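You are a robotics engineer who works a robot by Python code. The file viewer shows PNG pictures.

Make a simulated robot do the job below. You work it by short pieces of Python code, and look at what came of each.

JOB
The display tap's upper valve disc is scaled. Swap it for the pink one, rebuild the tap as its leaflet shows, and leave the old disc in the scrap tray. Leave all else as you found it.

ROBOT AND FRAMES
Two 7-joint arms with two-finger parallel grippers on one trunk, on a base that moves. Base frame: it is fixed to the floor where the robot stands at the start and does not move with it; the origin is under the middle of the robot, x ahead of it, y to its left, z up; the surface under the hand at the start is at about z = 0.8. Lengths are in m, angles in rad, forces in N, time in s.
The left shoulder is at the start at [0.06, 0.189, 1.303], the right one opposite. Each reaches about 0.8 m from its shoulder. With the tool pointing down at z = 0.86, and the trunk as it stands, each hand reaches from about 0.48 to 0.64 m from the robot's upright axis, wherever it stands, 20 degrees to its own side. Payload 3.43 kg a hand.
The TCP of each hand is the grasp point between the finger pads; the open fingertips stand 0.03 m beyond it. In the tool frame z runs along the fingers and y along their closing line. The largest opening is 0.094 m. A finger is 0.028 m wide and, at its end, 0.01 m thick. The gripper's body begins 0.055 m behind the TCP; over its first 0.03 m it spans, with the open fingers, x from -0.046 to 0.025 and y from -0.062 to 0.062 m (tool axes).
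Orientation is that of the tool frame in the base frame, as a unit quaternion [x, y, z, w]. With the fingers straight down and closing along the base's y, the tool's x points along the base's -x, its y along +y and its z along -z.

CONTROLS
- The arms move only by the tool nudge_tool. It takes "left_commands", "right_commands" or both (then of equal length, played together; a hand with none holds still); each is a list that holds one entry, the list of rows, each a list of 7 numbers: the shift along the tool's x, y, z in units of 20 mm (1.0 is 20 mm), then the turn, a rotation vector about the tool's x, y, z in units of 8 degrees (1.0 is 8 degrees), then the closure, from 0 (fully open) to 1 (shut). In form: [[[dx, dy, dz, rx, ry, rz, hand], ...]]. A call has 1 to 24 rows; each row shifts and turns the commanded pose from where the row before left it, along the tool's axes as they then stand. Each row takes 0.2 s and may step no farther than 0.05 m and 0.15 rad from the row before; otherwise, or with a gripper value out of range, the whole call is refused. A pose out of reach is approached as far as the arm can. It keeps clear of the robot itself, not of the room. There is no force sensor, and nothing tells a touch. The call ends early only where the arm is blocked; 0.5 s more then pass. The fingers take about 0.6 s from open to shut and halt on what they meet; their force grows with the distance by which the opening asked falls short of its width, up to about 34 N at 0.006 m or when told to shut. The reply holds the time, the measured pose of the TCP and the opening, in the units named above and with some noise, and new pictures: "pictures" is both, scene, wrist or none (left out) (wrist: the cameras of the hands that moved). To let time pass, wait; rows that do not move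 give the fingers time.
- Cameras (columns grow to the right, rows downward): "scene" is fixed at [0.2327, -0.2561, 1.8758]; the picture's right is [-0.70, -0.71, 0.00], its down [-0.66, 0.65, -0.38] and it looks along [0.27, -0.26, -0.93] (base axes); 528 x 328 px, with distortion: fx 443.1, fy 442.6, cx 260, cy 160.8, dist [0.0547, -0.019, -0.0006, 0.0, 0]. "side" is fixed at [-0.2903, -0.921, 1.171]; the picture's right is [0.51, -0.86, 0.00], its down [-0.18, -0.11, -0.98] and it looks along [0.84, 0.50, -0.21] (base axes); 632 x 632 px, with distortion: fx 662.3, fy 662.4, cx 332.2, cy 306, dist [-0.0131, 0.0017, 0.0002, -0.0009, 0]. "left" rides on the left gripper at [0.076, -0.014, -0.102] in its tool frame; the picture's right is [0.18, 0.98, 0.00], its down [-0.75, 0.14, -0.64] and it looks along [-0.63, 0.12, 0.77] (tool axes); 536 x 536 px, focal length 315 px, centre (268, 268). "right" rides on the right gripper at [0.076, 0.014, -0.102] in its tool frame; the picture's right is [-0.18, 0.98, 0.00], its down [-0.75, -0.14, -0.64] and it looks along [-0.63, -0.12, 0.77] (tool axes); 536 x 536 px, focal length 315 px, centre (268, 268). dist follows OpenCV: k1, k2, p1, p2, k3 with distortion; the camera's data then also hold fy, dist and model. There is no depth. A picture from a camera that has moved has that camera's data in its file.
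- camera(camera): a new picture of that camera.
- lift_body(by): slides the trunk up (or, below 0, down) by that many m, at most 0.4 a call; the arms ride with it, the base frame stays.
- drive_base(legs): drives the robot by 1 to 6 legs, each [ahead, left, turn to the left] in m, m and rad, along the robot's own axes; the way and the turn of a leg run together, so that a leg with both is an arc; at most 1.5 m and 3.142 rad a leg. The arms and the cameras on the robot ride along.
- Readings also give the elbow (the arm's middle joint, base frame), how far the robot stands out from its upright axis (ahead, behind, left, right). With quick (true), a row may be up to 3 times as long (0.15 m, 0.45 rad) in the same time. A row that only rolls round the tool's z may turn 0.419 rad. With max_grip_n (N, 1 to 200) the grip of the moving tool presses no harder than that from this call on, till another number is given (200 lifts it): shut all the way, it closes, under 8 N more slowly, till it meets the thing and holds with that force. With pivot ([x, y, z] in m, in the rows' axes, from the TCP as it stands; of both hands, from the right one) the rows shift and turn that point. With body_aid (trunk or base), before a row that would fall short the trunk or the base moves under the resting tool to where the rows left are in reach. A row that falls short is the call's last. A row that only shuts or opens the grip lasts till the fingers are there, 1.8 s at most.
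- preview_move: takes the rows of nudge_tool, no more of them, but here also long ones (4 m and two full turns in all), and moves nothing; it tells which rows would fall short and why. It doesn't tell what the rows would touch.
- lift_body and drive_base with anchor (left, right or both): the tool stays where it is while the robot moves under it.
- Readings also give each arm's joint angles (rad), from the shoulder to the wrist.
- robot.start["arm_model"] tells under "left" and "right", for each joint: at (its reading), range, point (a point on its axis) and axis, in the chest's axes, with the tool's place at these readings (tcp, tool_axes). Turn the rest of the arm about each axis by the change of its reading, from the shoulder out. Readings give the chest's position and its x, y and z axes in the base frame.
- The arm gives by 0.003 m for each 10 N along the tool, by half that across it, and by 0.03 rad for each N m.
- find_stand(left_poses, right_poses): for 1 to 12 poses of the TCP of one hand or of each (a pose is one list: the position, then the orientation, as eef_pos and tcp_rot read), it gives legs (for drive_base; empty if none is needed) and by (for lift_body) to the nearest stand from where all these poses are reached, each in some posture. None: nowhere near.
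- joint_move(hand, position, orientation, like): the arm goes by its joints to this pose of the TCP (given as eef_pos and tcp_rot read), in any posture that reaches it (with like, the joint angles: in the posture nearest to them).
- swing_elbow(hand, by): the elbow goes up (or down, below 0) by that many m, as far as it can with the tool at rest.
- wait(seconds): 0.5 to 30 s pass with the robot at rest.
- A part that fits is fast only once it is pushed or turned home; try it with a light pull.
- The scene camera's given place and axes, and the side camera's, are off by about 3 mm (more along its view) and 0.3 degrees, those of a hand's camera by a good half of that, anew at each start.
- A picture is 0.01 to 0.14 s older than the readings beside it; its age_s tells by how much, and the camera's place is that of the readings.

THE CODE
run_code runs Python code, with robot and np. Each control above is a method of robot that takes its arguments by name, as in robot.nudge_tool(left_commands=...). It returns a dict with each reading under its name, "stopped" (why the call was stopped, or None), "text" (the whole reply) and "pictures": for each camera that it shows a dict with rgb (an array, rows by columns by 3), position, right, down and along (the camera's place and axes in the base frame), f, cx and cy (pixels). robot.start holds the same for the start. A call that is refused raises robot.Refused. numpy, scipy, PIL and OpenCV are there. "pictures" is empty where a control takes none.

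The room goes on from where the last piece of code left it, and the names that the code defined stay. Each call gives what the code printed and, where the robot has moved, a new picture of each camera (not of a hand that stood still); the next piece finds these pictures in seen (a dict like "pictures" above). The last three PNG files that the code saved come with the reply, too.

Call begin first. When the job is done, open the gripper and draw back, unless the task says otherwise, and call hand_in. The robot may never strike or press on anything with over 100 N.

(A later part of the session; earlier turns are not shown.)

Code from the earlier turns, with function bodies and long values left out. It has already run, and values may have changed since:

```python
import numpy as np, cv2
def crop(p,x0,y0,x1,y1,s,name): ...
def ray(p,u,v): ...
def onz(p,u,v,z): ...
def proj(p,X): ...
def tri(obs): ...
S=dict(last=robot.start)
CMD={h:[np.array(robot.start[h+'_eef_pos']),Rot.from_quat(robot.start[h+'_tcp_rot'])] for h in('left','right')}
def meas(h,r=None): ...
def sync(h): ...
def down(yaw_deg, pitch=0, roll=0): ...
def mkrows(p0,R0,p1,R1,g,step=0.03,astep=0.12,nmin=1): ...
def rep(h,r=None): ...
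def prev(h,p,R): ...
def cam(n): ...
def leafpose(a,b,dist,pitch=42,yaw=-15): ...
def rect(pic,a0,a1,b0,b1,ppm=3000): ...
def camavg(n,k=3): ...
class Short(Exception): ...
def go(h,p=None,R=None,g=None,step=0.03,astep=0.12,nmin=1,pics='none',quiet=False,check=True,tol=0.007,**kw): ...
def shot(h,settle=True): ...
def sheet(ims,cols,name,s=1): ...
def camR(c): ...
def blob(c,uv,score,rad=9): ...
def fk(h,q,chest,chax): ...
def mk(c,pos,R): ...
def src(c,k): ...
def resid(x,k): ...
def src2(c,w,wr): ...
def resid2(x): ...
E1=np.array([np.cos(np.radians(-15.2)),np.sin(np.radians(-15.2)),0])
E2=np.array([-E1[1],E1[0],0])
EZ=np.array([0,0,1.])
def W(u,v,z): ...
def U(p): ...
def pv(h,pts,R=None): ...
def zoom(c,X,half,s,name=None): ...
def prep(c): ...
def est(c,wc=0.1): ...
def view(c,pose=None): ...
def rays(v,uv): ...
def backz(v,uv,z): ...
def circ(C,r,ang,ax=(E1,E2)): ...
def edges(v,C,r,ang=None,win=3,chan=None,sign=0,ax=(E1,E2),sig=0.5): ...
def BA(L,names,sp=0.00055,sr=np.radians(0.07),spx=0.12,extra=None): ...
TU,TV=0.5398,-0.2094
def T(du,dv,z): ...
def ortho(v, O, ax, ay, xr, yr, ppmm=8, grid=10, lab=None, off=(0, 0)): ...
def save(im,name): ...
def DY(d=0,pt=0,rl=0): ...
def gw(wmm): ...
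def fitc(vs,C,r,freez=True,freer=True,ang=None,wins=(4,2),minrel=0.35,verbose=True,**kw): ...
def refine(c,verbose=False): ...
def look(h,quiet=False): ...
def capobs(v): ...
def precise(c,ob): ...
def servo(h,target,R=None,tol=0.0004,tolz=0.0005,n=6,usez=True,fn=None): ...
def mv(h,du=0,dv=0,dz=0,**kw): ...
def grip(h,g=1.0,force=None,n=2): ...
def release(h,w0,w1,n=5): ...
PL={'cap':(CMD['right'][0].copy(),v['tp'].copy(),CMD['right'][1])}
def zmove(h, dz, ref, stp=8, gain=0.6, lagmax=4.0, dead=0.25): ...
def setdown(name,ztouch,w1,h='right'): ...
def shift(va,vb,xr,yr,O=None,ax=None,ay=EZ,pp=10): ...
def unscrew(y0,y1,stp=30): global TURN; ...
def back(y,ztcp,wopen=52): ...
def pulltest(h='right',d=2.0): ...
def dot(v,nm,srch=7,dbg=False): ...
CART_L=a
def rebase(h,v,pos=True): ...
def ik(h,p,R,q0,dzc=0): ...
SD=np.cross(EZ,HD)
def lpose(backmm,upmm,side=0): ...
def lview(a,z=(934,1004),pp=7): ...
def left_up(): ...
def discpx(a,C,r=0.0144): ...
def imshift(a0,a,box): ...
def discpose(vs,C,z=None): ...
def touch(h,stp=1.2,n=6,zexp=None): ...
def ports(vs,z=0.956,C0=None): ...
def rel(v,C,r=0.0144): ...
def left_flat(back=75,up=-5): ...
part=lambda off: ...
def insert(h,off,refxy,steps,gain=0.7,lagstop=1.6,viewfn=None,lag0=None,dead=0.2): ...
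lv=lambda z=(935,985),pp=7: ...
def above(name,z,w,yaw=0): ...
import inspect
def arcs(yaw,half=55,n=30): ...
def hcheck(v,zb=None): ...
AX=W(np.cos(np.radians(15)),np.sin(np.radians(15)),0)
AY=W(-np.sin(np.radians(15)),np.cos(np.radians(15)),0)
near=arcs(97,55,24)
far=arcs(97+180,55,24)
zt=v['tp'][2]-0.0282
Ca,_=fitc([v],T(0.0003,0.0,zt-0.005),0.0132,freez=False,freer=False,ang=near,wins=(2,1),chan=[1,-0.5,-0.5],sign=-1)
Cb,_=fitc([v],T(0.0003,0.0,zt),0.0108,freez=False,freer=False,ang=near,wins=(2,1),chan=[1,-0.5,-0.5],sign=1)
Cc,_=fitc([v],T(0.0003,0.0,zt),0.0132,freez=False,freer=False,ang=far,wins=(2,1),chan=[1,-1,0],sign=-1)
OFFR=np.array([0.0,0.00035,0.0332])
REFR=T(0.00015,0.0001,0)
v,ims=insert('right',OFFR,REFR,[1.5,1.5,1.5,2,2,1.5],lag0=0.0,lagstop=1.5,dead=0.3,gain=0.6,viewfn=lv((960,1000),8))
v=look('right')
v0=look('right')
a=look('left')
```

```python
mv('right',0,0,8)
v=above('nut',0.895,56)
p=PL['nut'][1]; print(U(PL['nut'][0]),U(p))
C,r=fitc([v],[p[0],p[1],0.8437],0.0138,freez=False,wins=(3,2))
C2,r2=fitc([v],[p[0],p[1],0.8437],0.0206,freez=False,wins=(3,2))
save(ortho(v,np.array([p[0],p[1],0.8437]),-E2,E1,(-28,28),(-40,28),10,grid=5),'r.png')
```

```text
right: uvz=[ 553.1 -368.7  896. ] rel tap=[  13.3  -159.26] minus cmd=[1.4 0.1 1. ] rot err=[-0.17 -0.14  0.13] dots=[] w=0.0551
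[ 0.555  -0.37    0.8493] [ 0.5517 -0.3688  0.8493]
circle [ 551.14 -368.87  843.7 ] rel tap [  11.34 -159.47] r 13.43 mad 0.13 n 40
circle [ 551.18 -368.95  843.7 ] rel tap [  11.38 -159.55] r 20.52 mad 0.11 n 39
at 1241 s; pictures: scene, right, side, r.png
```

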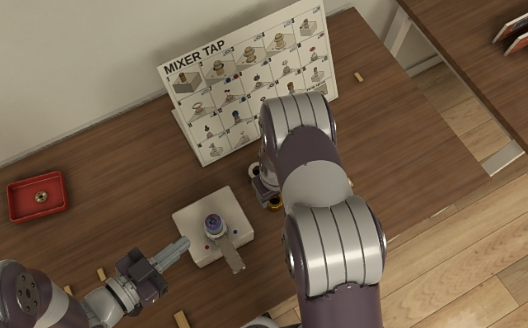

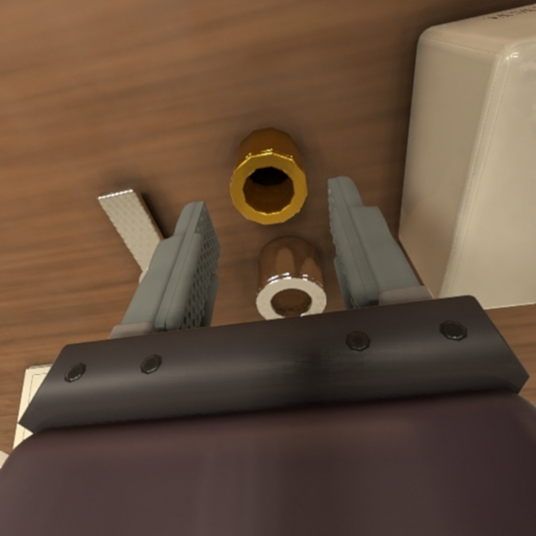

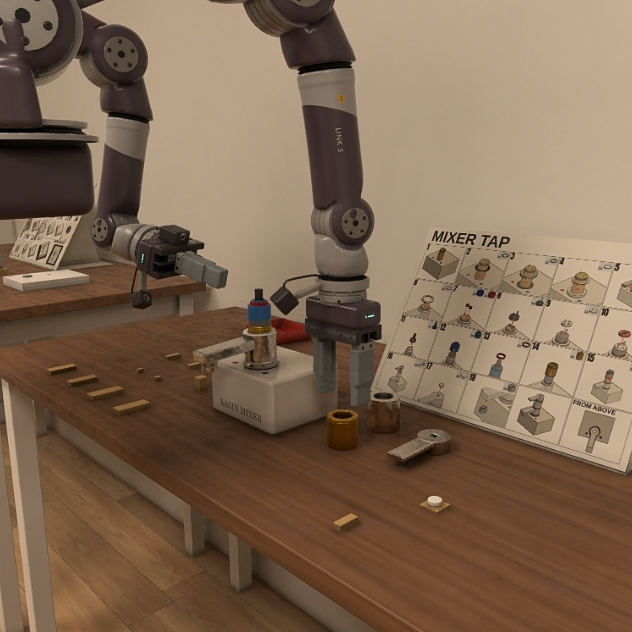

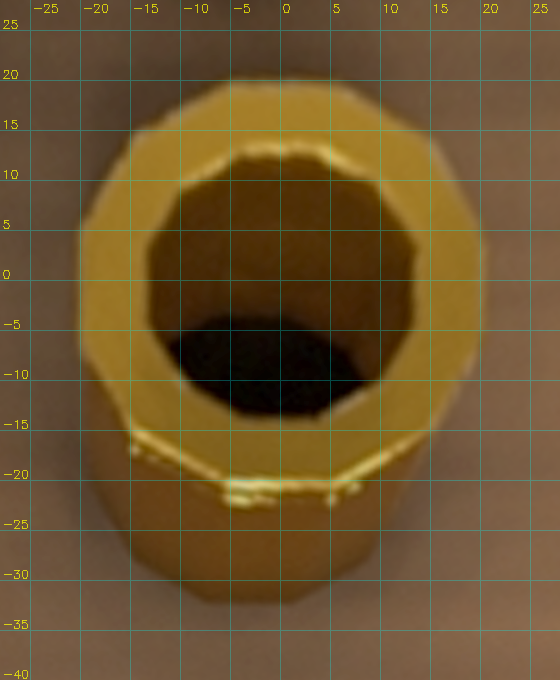

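```python
NC=(C+C2)/2
v1=servo('right',np.array([NC[0],NC[1],0.880])-E2*0.00047,n=3)
v1=servo('right',np.array([NC[0],NC[1],0.8500])-E2*0.00047,n=5)
C,r=fitc([v1],NC,0.0135,freez=False,wins=(3,2)); print(v1['tR'].inv().apply(C-v1['tp'])*1000)
print(grip('right',1.0,34,6)); v2=look('right')
C,r=fitc([v2],NC,0.0135,freez=False,wins=(3,2),ang=np.radians(np.r_[np.arange(-60,61,5),np.arange(120,241,5)]))
offn=v2['tR'].inv().apply(C-v2['tp']); print('off',offn*1000)
mv('right',0,0,12,step=0.004); v3=look('right')
Cn=v3['tp']+v3['tR'].apply(offn)
C,r=fitc([v3],Cn,0.0135,freez=False,wins=(3,2),ang=np.radians(np.r_[np.arange(-60,61,5),np.arange(120,241,5)])); print('off',v3['tR'].inv().apply(C-v3['tp'])*1000)
save(ortho(v3,Cn,-E2,E1,(-28,28),(-45,28),10,grid=5),'r.png')
```

```text
right servo 2: err=[-0.51  1.06  0.29] uvz=[ 550.7 -368.3  880.3] minus cmd=[1.2 1.9 1.3] rot err=[-0.13 -0.08  0.14] dots=[] w=0.0551
right servo 4: err=[ 0.47  0.75 -1.12] uvz=[ 551.6 -368.6  848.9] minus cmd=[0.7 1.6 0.4] rot err=[-0.14 -0.08  0.15] dots=[] w=0.0551
circle [ 551.05 -368.1   843.7 ] rel tap [  11.25 -158.7 ] r 13.43 mad 0.17 n 40
[0.5837 0.539  5.1774]
0.0408
right: uvz=[ 551.7 -368.9  848.8] rel tap=[  11.89 -159.53] minus cmd=[0.7 1.3 0.3] rot err=[-0.11  0.03  0.16] dots=[] w=0.0408
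circle [ 551.1  -368.23  843.7 ] rel tap [  11.3  -158.83] r 13.38 mad 0.14 n 50
off [0.5894 0.7084 5.0976]
right: uvz=[ 549.6 -368.8  861.2] rel tap=[   9.81 -159.41] minus cmd=[-1.4  1.4  0.7] rot err=[-0.04  0.07  0.13] dots=[] w=0.0408
circle [ 548.95 -368.1   856.15] rel tap [   9.15 -158.7 ] r 13.38 mad 0.15 n 48
off [0.6523 0.7162 5.0977]
at 1251 s; pictures: scene, right, side, r.png
```

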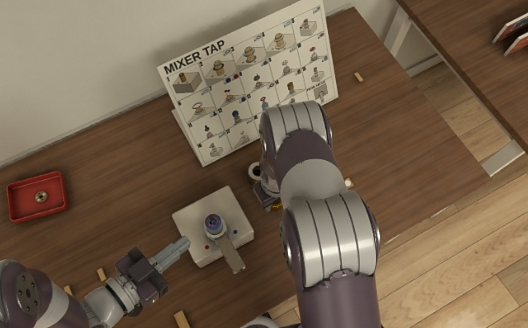

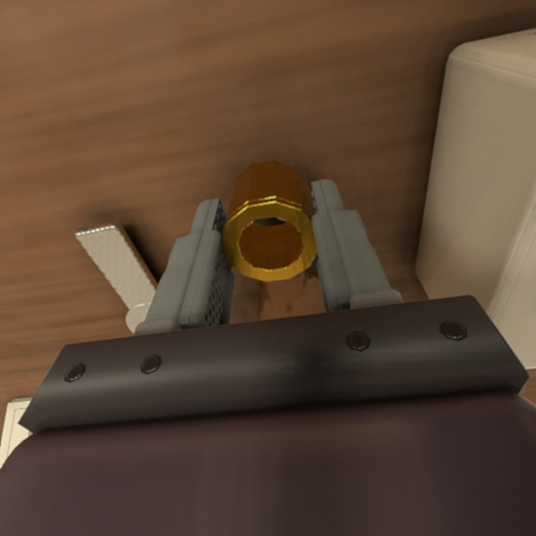

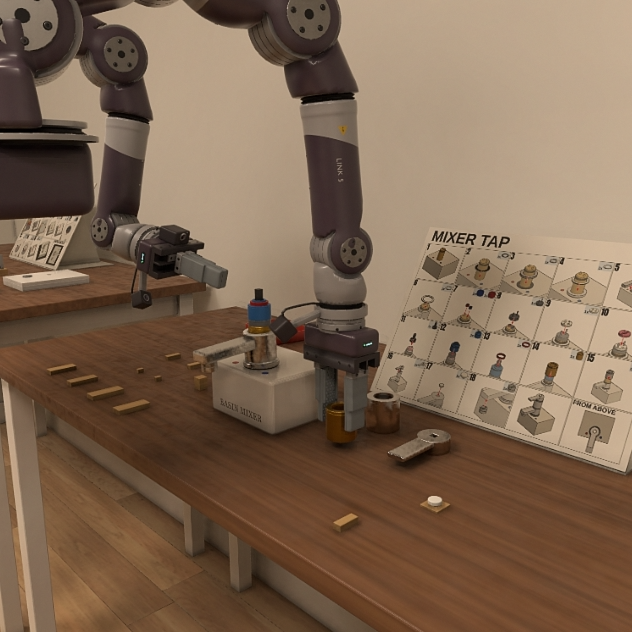

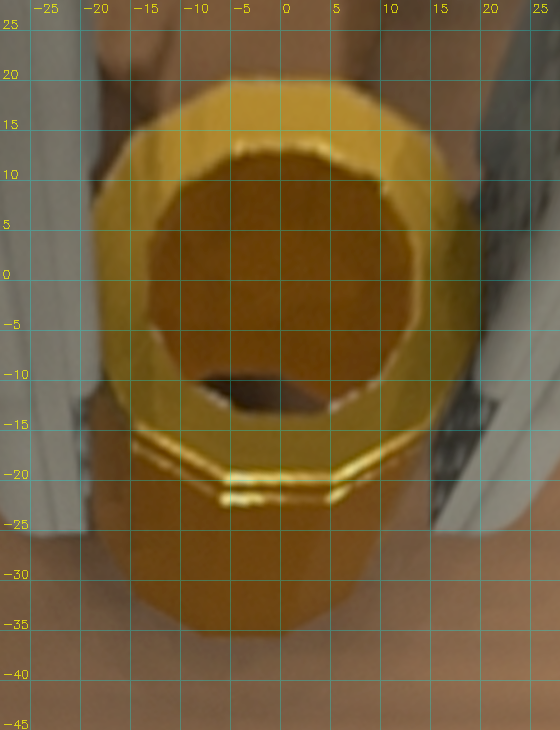

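```python
OFFN=np.array([0.0,0.00047,0.0488])
go('right',[CMD['right'][0][0],CMD['right'][0][1],1.062],quiet=True,step=0.025)
go('right',T(0,-0.04,1.062),DY(15),quiet=True,step=0.025)
go('right',T(0,0,1.062),quiet=True,step=0.02)
v=servo('right',T(0,0.0002,1.002),fn=part(OFFN),n=4)
v,_=insert('right',OFFN,T(0,0.0002,0),[7,7,5],lag0=0.7,lagstop=1.8,dead=0.3)
vA=v; aA=look('left')
go('right',R=DY(105),quiet=True); vB=servo('right',T(0,0.0002,0.983),fn=part(OFFN),n=3); aB=look('left')
sheet([lview(aA,(955,1005),12),lview(aB,(955,1005),12)],2,'l.png')
print(np.degrees(np.arctan2(*U(SD)[[1,0]])))
```

```text
right servo 3: err=[ 0.46  0.15 -0.38] uvz=[ 540.1 -209.5 1050.4] minus cmd=[ 1.8  1.9 -0.1] rot err=[ 0.05 -0.29 -0.16] dots=['b', 'r'] w=0.0408
  part z=994.8 tcp z=1043.6 off=[-0.18  1.16] minus cmd=[1.4 2.9 0.1] rot=[ 0.07 -0.34 -0.17] ['b', 'r'] w=0.0408
  part z=987.7 tcp z=1036.5 off=[-0.4   0.38] minus cmd=[ 1.3  2.9 -0. ] rot=[ 0.06 -0.31 -0.17] ['b', 'r'] w=0.0408
  part z=982.7 tcp z=1031.5 off=[ 0.62 -0.13] minus cmd=[ 2.   2.7 -0. ] rot=[ 0.05 -0.3  -0.2 ] ['b', 'r'] w=0.0408
left: uvz=[ 514.3 -118.9 1011.7] rel tap=[-25.53  90.52] minus cmd=[-1.4 -1.   1.6] rot err=[ 0.11 -0.19  0.09] dots=[] w=0.0003
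right servo 2: err=[ 0.78 -0.73  0.76] uvz=[ 541.1 -209.8 1032.6] minus cmd=[1.1 2.2 0.6] rot err=[-0.01  0.08  0.05] dots=['b'] w=0.0408
left: uvz=[ 514.1 -119.1 1011.4] rel tap=[-25.65  90.3 ] minus cmd=[-1.5 -1.2  1.3] rot err=[ 0.14 -0.21  0.09] dots=[] w=0.0003
14.799999999999988
at 1272 s; pictures: scene, right, side, l.png
```

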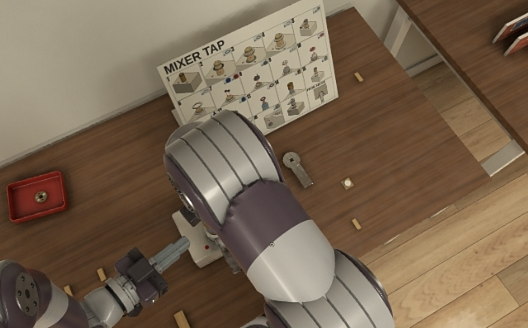

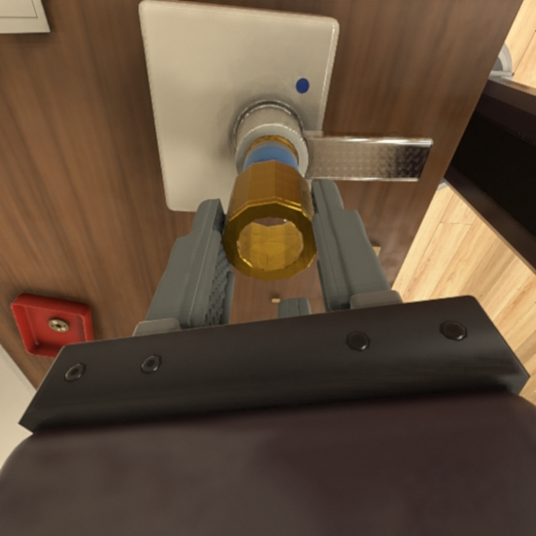

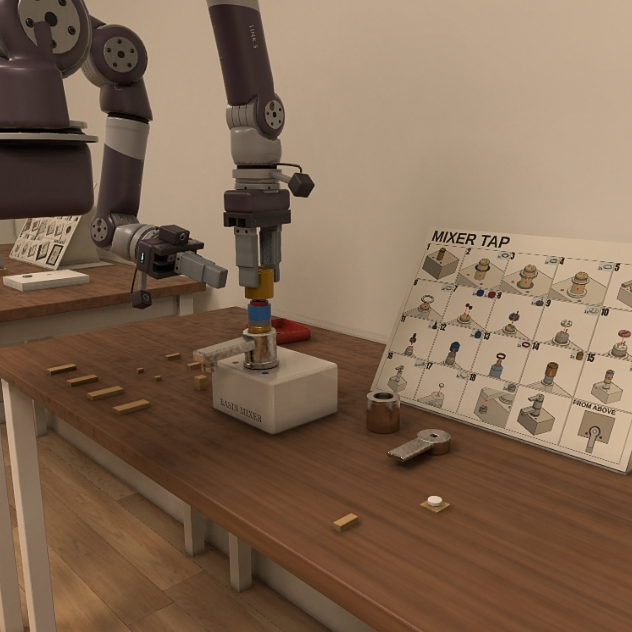

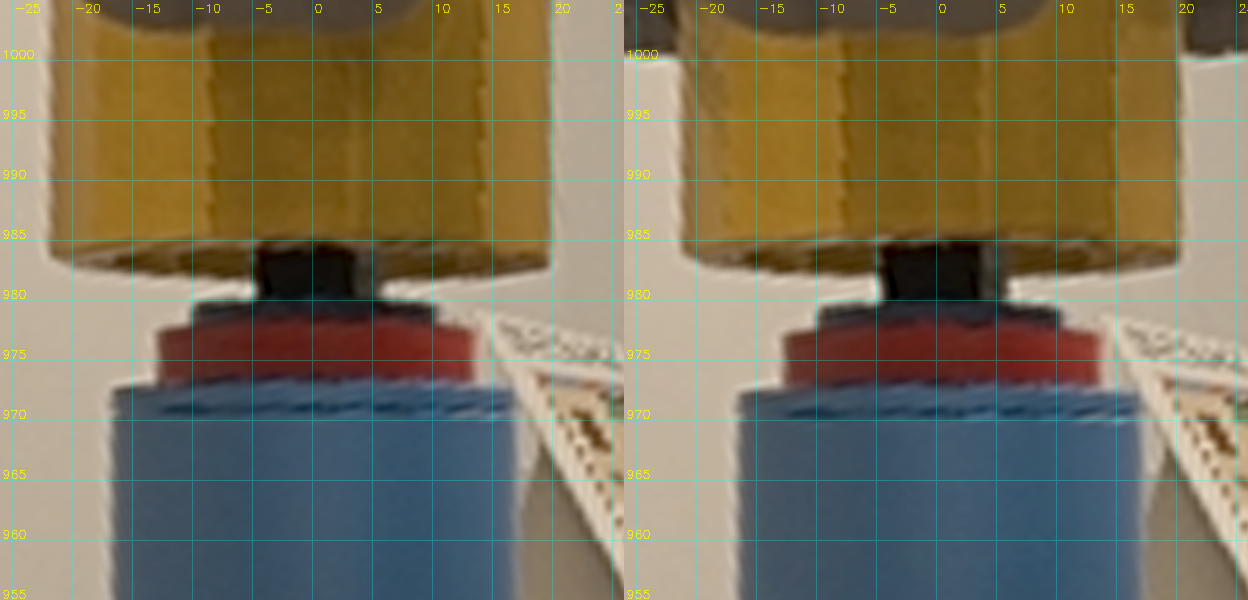

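```python
OFFN=np.array([-0.00055,0.00035,0.0486]); REFN=T(0.0001,0.0001,0)
go('right',R=DY(135),quiet=True)
v=servo('right',T(0.0001,0.0001,0.9765),fn=part(OFFN),n=5,tol=0.00035,tolz=0.0008)
ims0=[lv((935,990),7)()]
v,ims=insert('right',OFFN,REFN,[2,1.5,1.5,2,3],lag0=0.3,lagstop=1.5,dead=0.3,gain=0.6,viewfn=lv((935,990),7))
sheet(ims0+ims,3,'l.png')
```

```text
right servo 4: err=[ 0.75  0.06 -0.14] uvz=[ 541.2 -209.4 1025. ] minus cmd=[ 0.9  1.8 -0.2] rot err=[ 0.06 -0.09  0.05] dots=['b'] w=0.0408
  part z=975.3 tcp z=1023.9 off=[-0.38 -0.05] minus cmd=[0.3 1.7 0.7] rot=[ 0.07 -0.1   0.08] ['b'] w=0.0408
  part z=974.2 tcp z=1022.8 off=[-0.22  0.23] minus cmd=[0.1 2.  1.1] rot=[ 0.05 -0.16  0.08] ['b'] w=0.0408
  part z=972.4 tcp z=1021.0 off=[-0.26 -0.15] minus cmd=[0.1 1.6 0.8] rot=[ 0.06 -0.12  0.07] ['b'] w=0.0408
  part z=969.7 tcp z=1018.3 off=[0.06 0.25] minus cmd=[0.4 2.  0.1] rot=[ 0.04 -0.15  0.1 ] ['b'] w=0.0408
  part z=966.1 tcp z=1014.7 off=[0.32 0.51] minus cmd=[ 0.7  2.2 -0.5] rot=[ 0.04 -0.1   0.08] ['b'] w=0.0408
at 1287 s; pictures: scene, right, side, l.png
```

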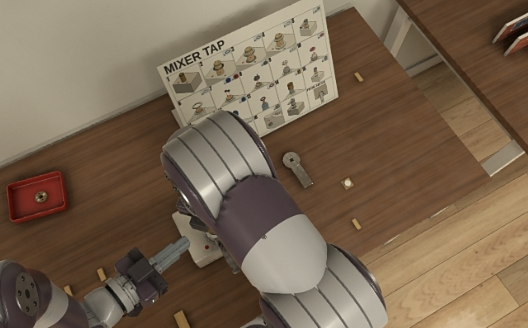

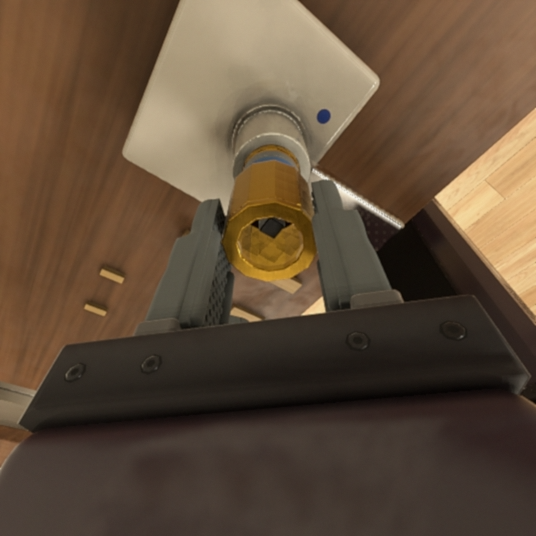

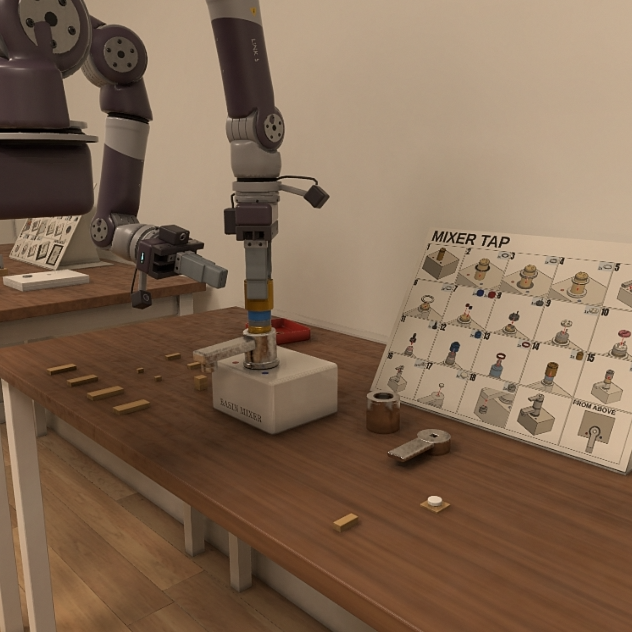

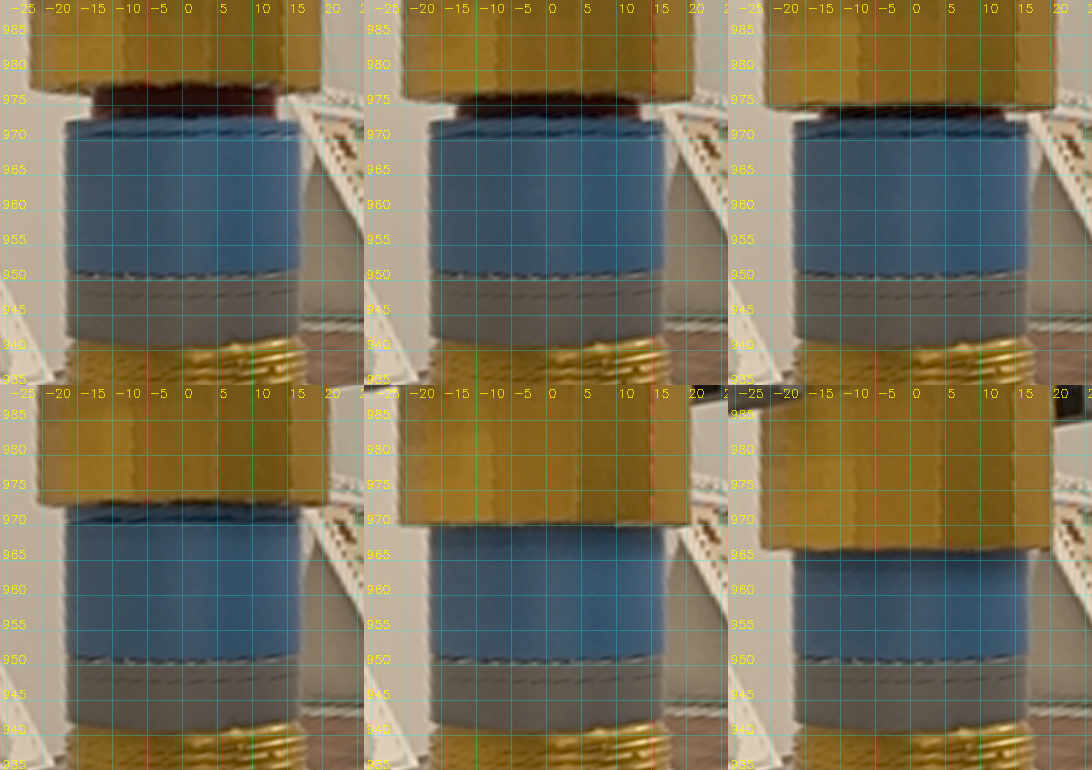

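```python
v,ims=insert('right',OFFN,REFN,[4,4,4,4,4,2.5,2,1.5,1.5,1.5,1.2],lag0=0.3,lagstop=1.4,dead=0.3,gain=0.6,viewfn=lv((925,1000),6))
sheet(ims[-6:],3,'l.png')
```

```text
part z=962.5 tcp z=1011.1 off=[-0.79  0.94] minus cmd=[-0.3  3.  -0.1] rot=[ 0.06 -0.16  0.11] ['b'] w=0.0408
  part z=958.1 tcp z=1006.7 off=[ 0.98 -0.26] minus cmd=[ 1.1  2.4 -0.5] rot=[ 0.04 -0.12  0.11] ['b'] w=0.0408
  part z=954.9 tcp z=1003.5 off=[-0.45 -1.54] minus cmd=[0.2 1.1 0.3] rot=[ 0.04 -0.15  0.1 ] ['b'] w=0.0408
  part z=950.1 tcp z=998.7 off=[-0.2  0.1] minus cmd=[ 0.2  1.8 -0.5] rot=[ 0.07 -0.13  0.08] ['b'] w=0.0408
  part z=946.1 tcp z=994.7 off=[-0.59  0.49] minus cmd=[-0.1  2.2 -0.5] rot=[ 0.04 -0.08  0.07] ['b'] w=0.0408
  part z=944.0 tcp z=992.6 off=[ 0.22 -0.44] minus cmd=[ 0.3  1.5 -0.1] rot=[ 0.03 -0.11  0.17] ['b'] w=0.0408
  part z=941.7 tcp z=990.3 off=[ 0.39 -0.03] minus cmd=[ 0.4  1.7 -0.4] rot=[ 0.04 -0.15  0.16] ['b'] w=0.0408
  part z=940.4 tcp z=989.0 off=[-0.25  0.49] minus cmd=[ 0.1  2.2 -0.2] rot=[ 0.03 -0.09  0.15] ['b'] w=0.0408
  part z=939.4 tcp z=988.0 off=[-0.17  0.09] minus cmd=[0.2 2.1 0.3] rot=[ 0.04 -0.08  0.13] ['b'] w=0.0408
  part z=939.3 tcp z=988.0 off=[-0.13  0.03] minus cmd=[0.2 2.1 1.8] rot=[ 0.03 -0.09  0.01] ['b'] w=0.0408
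  contact
at 1304 s; pictures: scene, right, side, l.png
```

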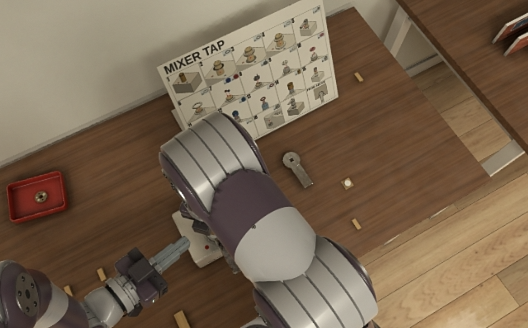

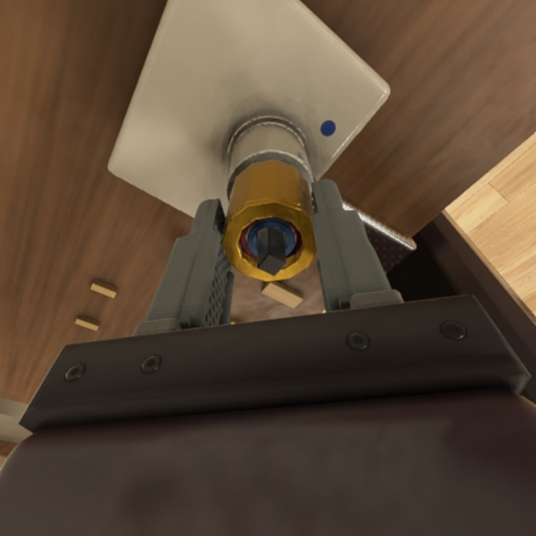

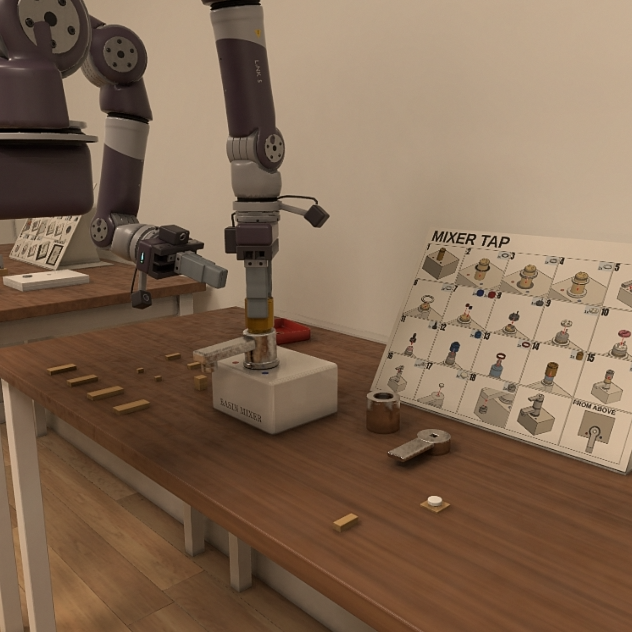

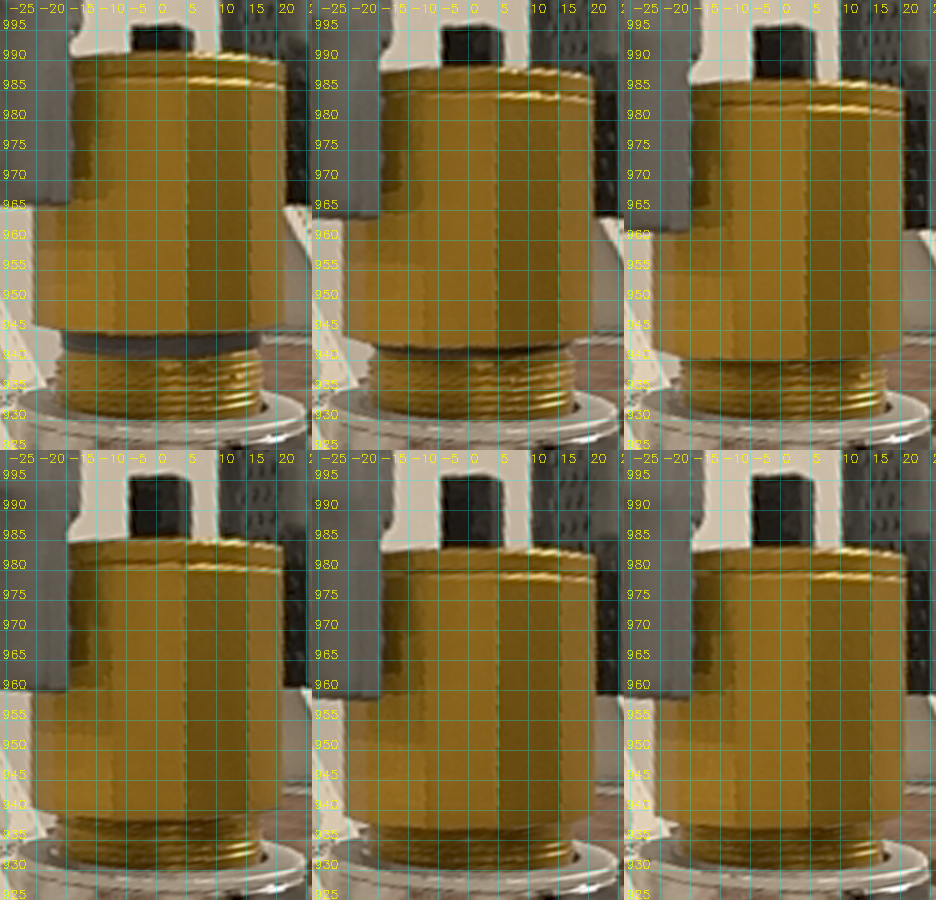

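```python
TURNS=0
def screw(y0,y1,off,stp=30,rzmax=1.5,press=1.4):
    global TURNS
    v=look('right',True); z0=v['tp'][2]; o=np.array([off[0],off[1],0]); tight=False
    for y in np.arange(y0-stp,y1-1,-stp):
        Ro=CMD['right'][1]; Rn=DY(y); lag=(v['tp']-CMD['right'][0])[2]*1000
        dz=-(press-lag)*0.7 if lag<press-0.4 else 0
        go('right',CMD['right'][0]+Ro.apply(o)-Rn.apply(o)+EZ*dz*1e-3,Rn,astep=0.12,quiet=True); TURNS+=stp; v=look('right',True)
        lag=U(v['tp']-CMD['right'][0])*1000; rz=np.degrees((v['tR']*CMD['right'][1].inv()).as_rotvec())[2]
        print(f"  turn {TURNS} yaw {y} z {1000*v['tp'][2]:.2f} drop {1000*(z0-v['tp'][2]):.2f} lag {np.round(lag,1)} rz {rz:.2f} w {v['w']} off {np.round((U(v['tp'])[:2]-[TU,TV])*1000,1)}")
        if abs(rz)>rzmax: tight=True; break
    return v,tight
v,t=screw(135,-15,OFFN)
save(lv((925,1000),8)(),'l.png')
```

```text
turn 30 yaw 105 z 987.70 drop 0.25 lag [0.3 2.  1.5] rz 0.06 w 0.0408 off [ 0.4 -0.4]
  turn 60 yaw 75 z 987.63 drop 0.32 lag [0.4 2.  1.4] rz -0.11 w 0.0408 off [ 0.3 -0.6]
  turn 90 yaw 45 z 987.94 drop 0.01 lag [0.2 1.9 1.8] rz -0.15 w 0.0408 off [-0.3 -0.7]
  turn 120 yaw 15 z 987.87 drop 0.08 lag [0.3 2.  1.7] rz 0.04 w 0.0408 off [-0.4 -0.5]
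  turn 150 yaw -15 z 987.71 drop 0.25 lag [0.4 1.9 1.5] rz -0.11 w 0.0408 off [-0.6 -0.2]
at 1314 s; pictures: scene, right, side, l.png
```

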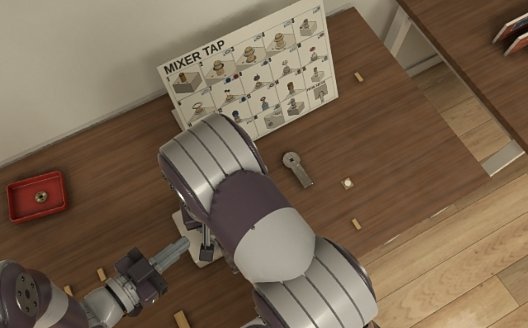

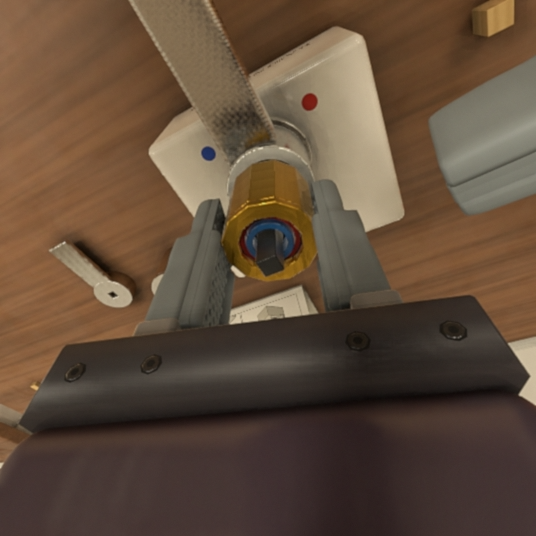

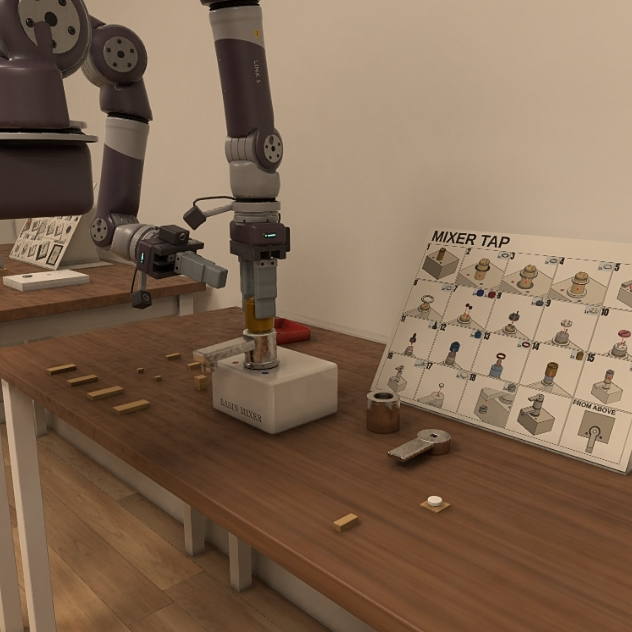

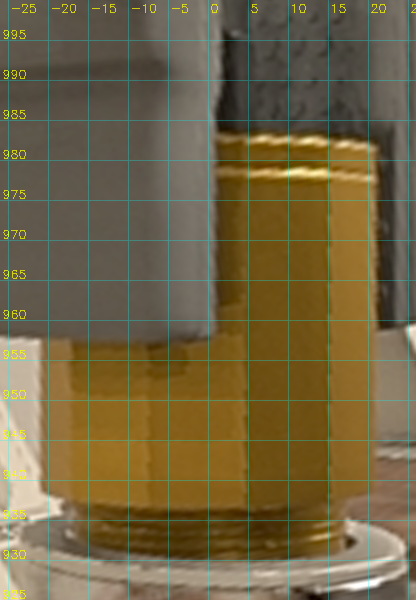

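```python
mv('right',0,0,1.6,step=0.002); v=look('right')
r=pulltest('right',2.0)
mv('right',0,0,-2.0,step=0.002); v=look('right')
```

```text
right: uvz=[ 539.2 -209.7  987.7] rel tap=[-0.62 -0.31] minus cmd=[ 0.3  1.8 -0.1] rot err=[-0.03 -0.01 -0.09] dots=['b', 'r'] w=0.0408
  pull 2.0: rise 0.02 lag -2.0
right: uvz=[ 539.2 -209.7  987.8] rel tap=[-0.63 -0.29] minus cmd=[0.3 1.9 0. ] rot err=[-0.03  0.01 -0.08] dots=['b', 'r'] w=0.0408
at 1318 s; pictures: scene, side
```

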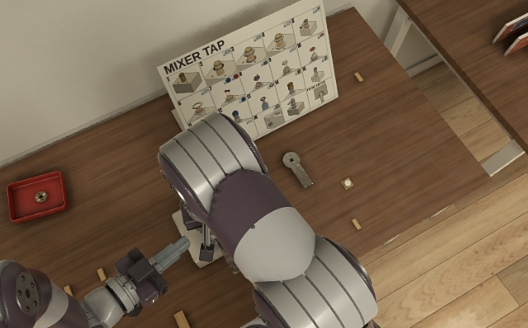

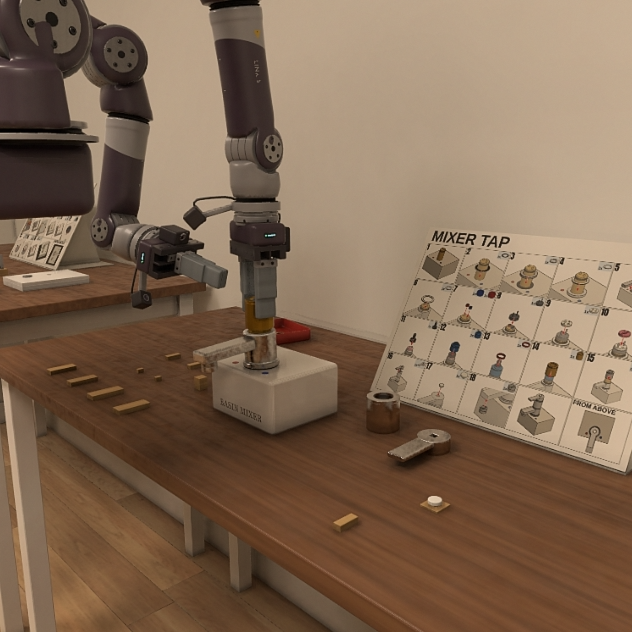

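```python
NH=[]
def stroke(y0=135,y1=-15,stp=30,rzmax=1.5):
    v=look('right',True); lag=(v['tp']-CMD['right'][0])[2]*1000
    if lag>0.6: mv('right',0,0,lag-0.2,step=0.002)
    z=v['tp'][2]
    release('right',40,53,3)
    go('right',R=DY(y0),astep=0.14,quiet=True)
    servo('right',T(0,0,z),fn=part(np.array([0,0.00047,0])),tolz=0.0007,n=4)
    a=look('left',True); NH.append((TURNS,a))
    grip('right',1.0,34,4)
    return screw(y0,y1,np.array([0,0.00047,0]),stp,rzmax)
for i in range(3):
    v,t=stroke()
    if t: break
sheet([lview(a,(925,1000),7) for _,a in NH[-3:]],3,'l.png')
```

```text
right servo 3: err=[ 0.86 -0.4   1.07] uvz=[ 541.  -209.5  988.9] minus cmd=[0.5 2.5 0.4] rot err=[-0.24  0.03 -0.  ] dots=['b'] w=0.0529
  turn 180 yaw 105 z 987.71 drop 1.15 lag [-0.4  2.3 -0. ] rz -0.23 w 0.0409 off [ 0.5 -0.5]
  turn 210 yaw 75 z 988.43 drop 0.42 lag [-0.5  2.1  1.7] rz -0.14 w 0.0409 off [ 0.3 -0.9]
  turn 240 yaw 45 z 988.51 drop 0.35 lag [-1.   2.2  1.8] rz -0.25 w 0.0409 off [-0.3 -1. ]
  turn 270 yaw 15 z 988.32 drop 0.54 lag [-1.1  2.8  1.6] rz -0.24 w 0.0409 off [-0.6 -0.5]
  turn 300 yaw -15 z 988.00 drop 0.86 lag [-1.   3.3  1.3] rz -0.16 w 0.0409 off [-0.8 -0. ]
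right servo 1: err=[-0.2   0.3   0.34] uvz=[ 539.9 -208.8  988.3] minus cmd=[0.1 4.8 0.6] rot err=[-0.18 -0.01 -0.18] dots=['b'] w=0.0533
  turn 330 yaw 105 z 988.03 drop 0.24 lag [0.4 3.9 0.9] rz 0.07 w 0.0409 off [ 0.6 -0.5]
  turn 360 yaw 75 z 988.68 drop -0.42 lag [0.  3.6 1.9] rz 0.01 w 0.0409 off [ 0.2 -1. ]
  turn 390 yaw 45 z 988.58 drop -0.31 lag [-0.5  4.   1.8] rz 0.03 w 0.0409 off [-0.4 -0.8]
  turn 420 yaw 15 z 988.06 drop 0.20 lag [-0.4  4.4  1.3] rz -0.17 w 0.0409 off [-0.5 -0.6]
  turn 450 yaw -15 z 988.00 drop 0.27 lag [-0.4  4.8  1.2] rz 0.03 w 0.0409 off [-0.8 -0.2]
right servo 2: err=[ 0.04 -0.08 -0.37] uvz=[ 540.2 -209.1  987.7] minus cmd=[0.2 4.1 0.2] rot err=[0.09 0.11 0.01] dots=['b'] w=0.0534
  turn 480 yaw 105 z 987.35 drop 0.43 lag [-0.   4.4  0.7] rz -0.05 w 0.0409 off [0.3 0.4]
  turn 510 yaw 75 z 987.04 drop 0.74 lag [0.2 4.3 0.9] rz -0.26 w 0.0409 off [0.5 0.1]
  turn 540 yaw 45 z 987.76 drop 0.02 lag [0.1 4.2 2. ] rz -0.29 w 0.0409 off [ 0.3 -0.3]
  turn 570 yaw 15 z 987.35 drop 0.43 lag [0.3 4.2 1.6] rz -0.38 w 0.0409 off [ 0.3 -0.4]
  turn 600 yaw -15 z 987.10 drop 0.69 lag [0.4 4.1 1.3] rz -0.12 w 0.0409 off [ 0.2 -0.5]
at 1377 s; pictures: scene, side, l.png
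```

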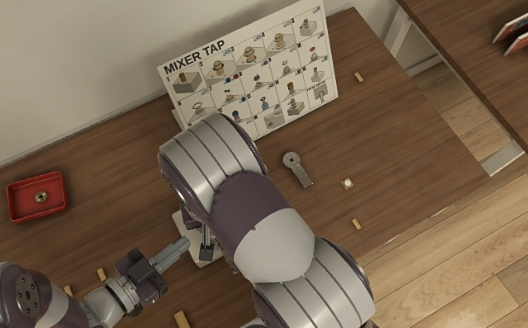

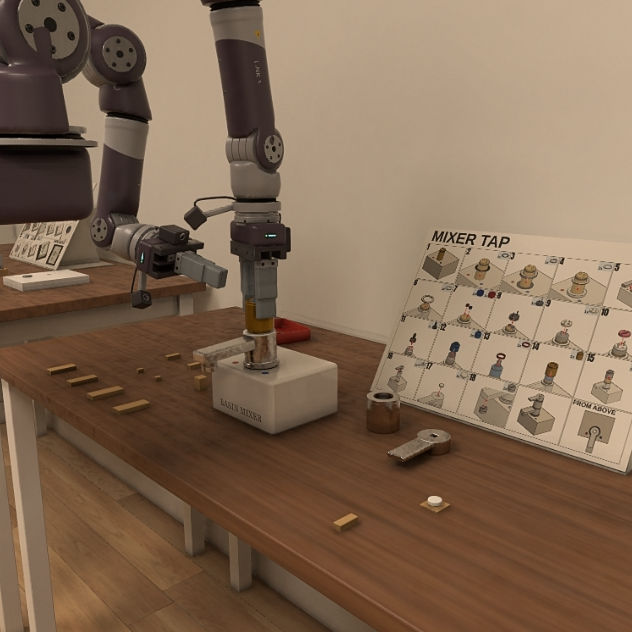

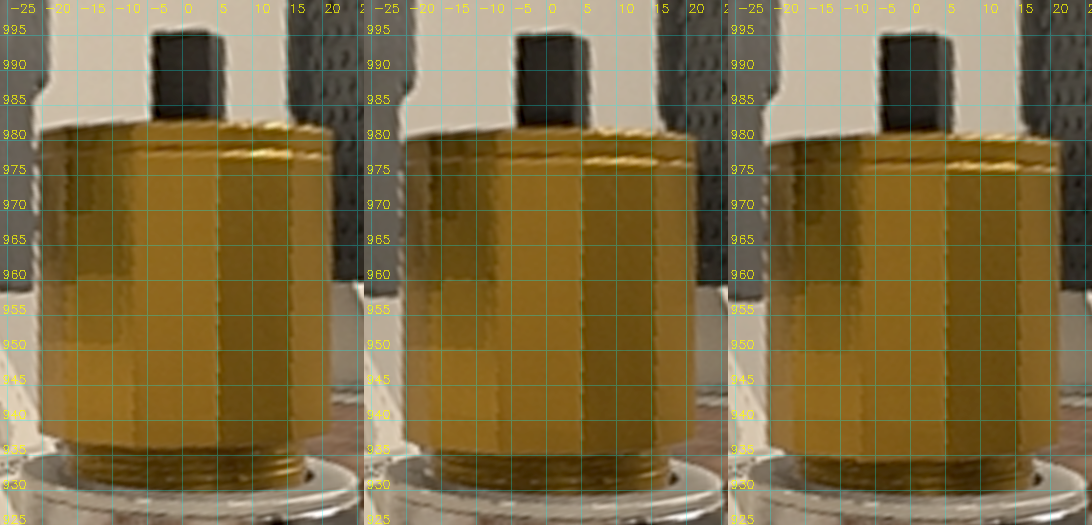

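```python
print(S['last']['robot x, y, heading'],S['last']['chest position'])
s1=cam('side'); s0=robot.start['pictures']['side']
def cr(im,x0,y0,x1,y1,s=4): return cv2.resize(im[y0:y1,x0:x1],None,fx=s,fy=s,interpolation=cv2.INTER_CUBIC)
g0=cv2.cvtColor(s0['rgb'],cv2.COLOR_RGB2GRAY).astype(np.float32); g1=cv2.cvtColor(s1['rgb'],cv2.COLOR_RGB2GRAY).astype(np.float32)
for nm,(x0,y0,x1,y1) in dict(block=(212,385,300,436),leaf=(430,230,600,330),sticks=(40,360,160,420)).items():
    w=cv2.createHanningWindow((x1-x0,y1-y0),cv2.CV_32F)
    print(nm,cv2.phaseCorrelate(g0[y0:y1,x0:x1].copy(),g1[y0:y1,x0:x1].copy(),w))
sheet([cr(s0['rgb'],185,320,350,440),cr(s1['rgb'],185,320,350,440)],2,'s.png')
```

```text
[0.1324, -0.1088, -0.258] [0.1342, -0.1091, 1.2984]
block ((0.12377728643910757, 0.08812083009375726), 0.8656458735956577)
leaf ((-0.0011025882384672059, 0.010103612117731586), 0.9887052977350023)
sticks ((-0.17281391670402257, 0.0076116699034969315), 0.937808719476064)
at 1377 s; pictures: s.png
```

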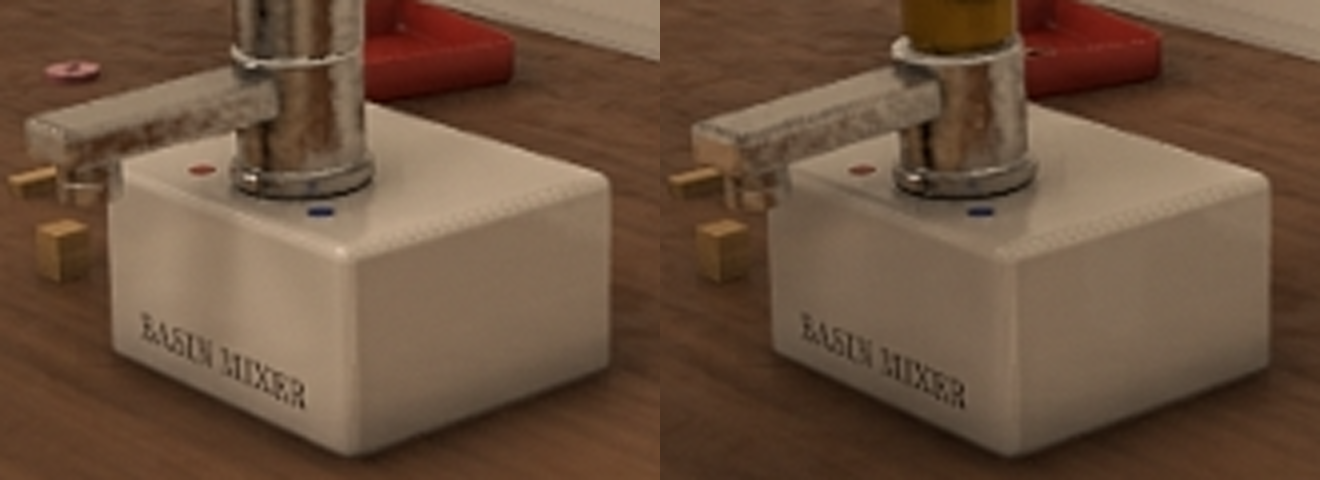

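```python
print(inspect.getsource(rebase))
for i in range(3):
    v,t=stroke()
    if t: break
sheet([lview(a,(925,1000),7) for _,a in NH[-3:]],3,'l.png')
save(ortho(v,T(0,0,0.978),-E2,E1,(-25,25),(-25,25),10,grid=5),'r.png')
```

```text
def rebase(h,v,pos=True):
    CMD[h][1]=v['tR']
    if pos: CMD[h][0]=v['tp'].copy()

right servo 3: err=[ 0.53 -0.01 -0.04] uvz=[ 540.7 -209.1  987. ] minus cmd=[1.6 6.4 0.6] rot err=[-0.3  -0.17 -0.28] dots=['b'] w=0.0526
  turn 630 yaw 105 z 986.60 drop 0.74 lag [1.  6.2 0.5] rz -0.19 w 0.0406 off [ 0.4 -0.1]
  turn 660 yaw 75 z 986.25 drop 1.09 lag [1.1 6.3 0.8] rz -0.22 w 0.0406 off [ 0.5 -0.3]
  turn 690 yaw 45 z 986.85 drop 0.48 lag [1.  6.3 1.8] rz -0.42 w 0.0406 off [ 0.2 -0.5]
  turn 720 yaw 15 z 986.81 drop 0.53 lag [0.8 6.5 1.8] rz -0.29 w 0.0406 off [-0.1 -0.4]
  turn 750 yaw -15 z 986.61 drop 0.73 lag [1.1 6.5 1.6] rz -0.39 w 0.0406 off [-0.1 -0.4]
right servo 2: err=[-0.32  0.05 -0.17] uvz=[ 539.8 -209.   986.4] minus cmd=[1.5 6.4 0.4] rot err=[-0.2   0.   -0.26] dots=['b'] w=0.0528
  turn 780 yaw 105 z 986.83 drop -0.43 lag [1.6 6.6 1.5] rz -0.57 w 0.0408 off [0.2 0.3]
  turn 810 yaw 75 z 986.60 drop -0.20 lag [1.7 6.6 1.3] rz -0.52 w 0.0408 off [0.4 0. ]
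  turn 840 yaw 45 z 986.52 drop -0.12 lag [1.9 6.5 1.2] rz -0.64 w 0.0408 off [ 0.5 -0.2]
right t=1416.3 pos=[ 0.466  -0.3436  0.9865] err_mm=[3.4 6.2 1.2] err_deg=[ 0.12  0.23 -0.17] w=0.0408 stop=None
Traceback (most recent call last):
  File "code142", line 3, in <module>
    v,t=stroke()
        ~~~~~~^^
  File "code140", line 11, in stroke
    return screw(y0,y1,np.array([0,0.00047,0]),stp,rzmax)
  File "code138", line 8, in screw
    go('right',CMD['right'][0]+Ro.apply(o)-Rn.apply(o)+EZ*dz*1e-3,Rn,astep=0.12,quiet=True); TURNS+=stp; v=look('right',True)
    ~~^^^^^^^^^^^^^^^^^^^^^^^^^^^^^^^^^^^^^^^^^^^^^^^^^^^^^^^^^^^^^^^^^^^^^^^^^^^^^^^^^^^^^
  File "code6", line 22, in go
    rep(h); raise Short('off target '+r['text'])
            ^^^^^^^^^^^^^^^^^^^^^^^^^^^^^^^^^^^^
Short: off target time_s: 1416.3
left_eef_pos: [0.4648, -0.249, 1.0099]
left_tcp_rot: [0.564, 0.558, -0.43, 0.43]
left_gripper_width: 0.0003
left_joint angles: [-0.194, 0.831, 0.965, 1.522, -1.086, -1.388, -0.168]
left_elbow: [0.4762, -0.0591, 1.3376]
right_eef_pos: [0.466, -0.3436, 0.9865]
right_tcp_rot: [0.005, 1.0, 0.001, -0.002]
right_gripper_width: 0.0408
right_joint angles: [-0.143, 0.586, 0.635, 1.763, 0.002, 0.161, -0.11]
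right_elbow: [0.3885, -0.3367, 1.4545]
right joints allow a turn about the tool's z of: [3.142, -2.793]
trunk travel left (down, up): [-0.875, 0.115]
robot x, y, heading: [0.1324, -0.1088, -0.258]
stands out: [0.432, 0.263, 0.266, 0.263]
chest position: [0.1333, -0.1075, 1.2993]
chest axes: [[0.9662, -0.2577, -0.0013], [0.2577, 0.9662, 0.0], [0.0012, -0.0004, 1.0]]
at 1416 s; pictures: scene, right, side
```

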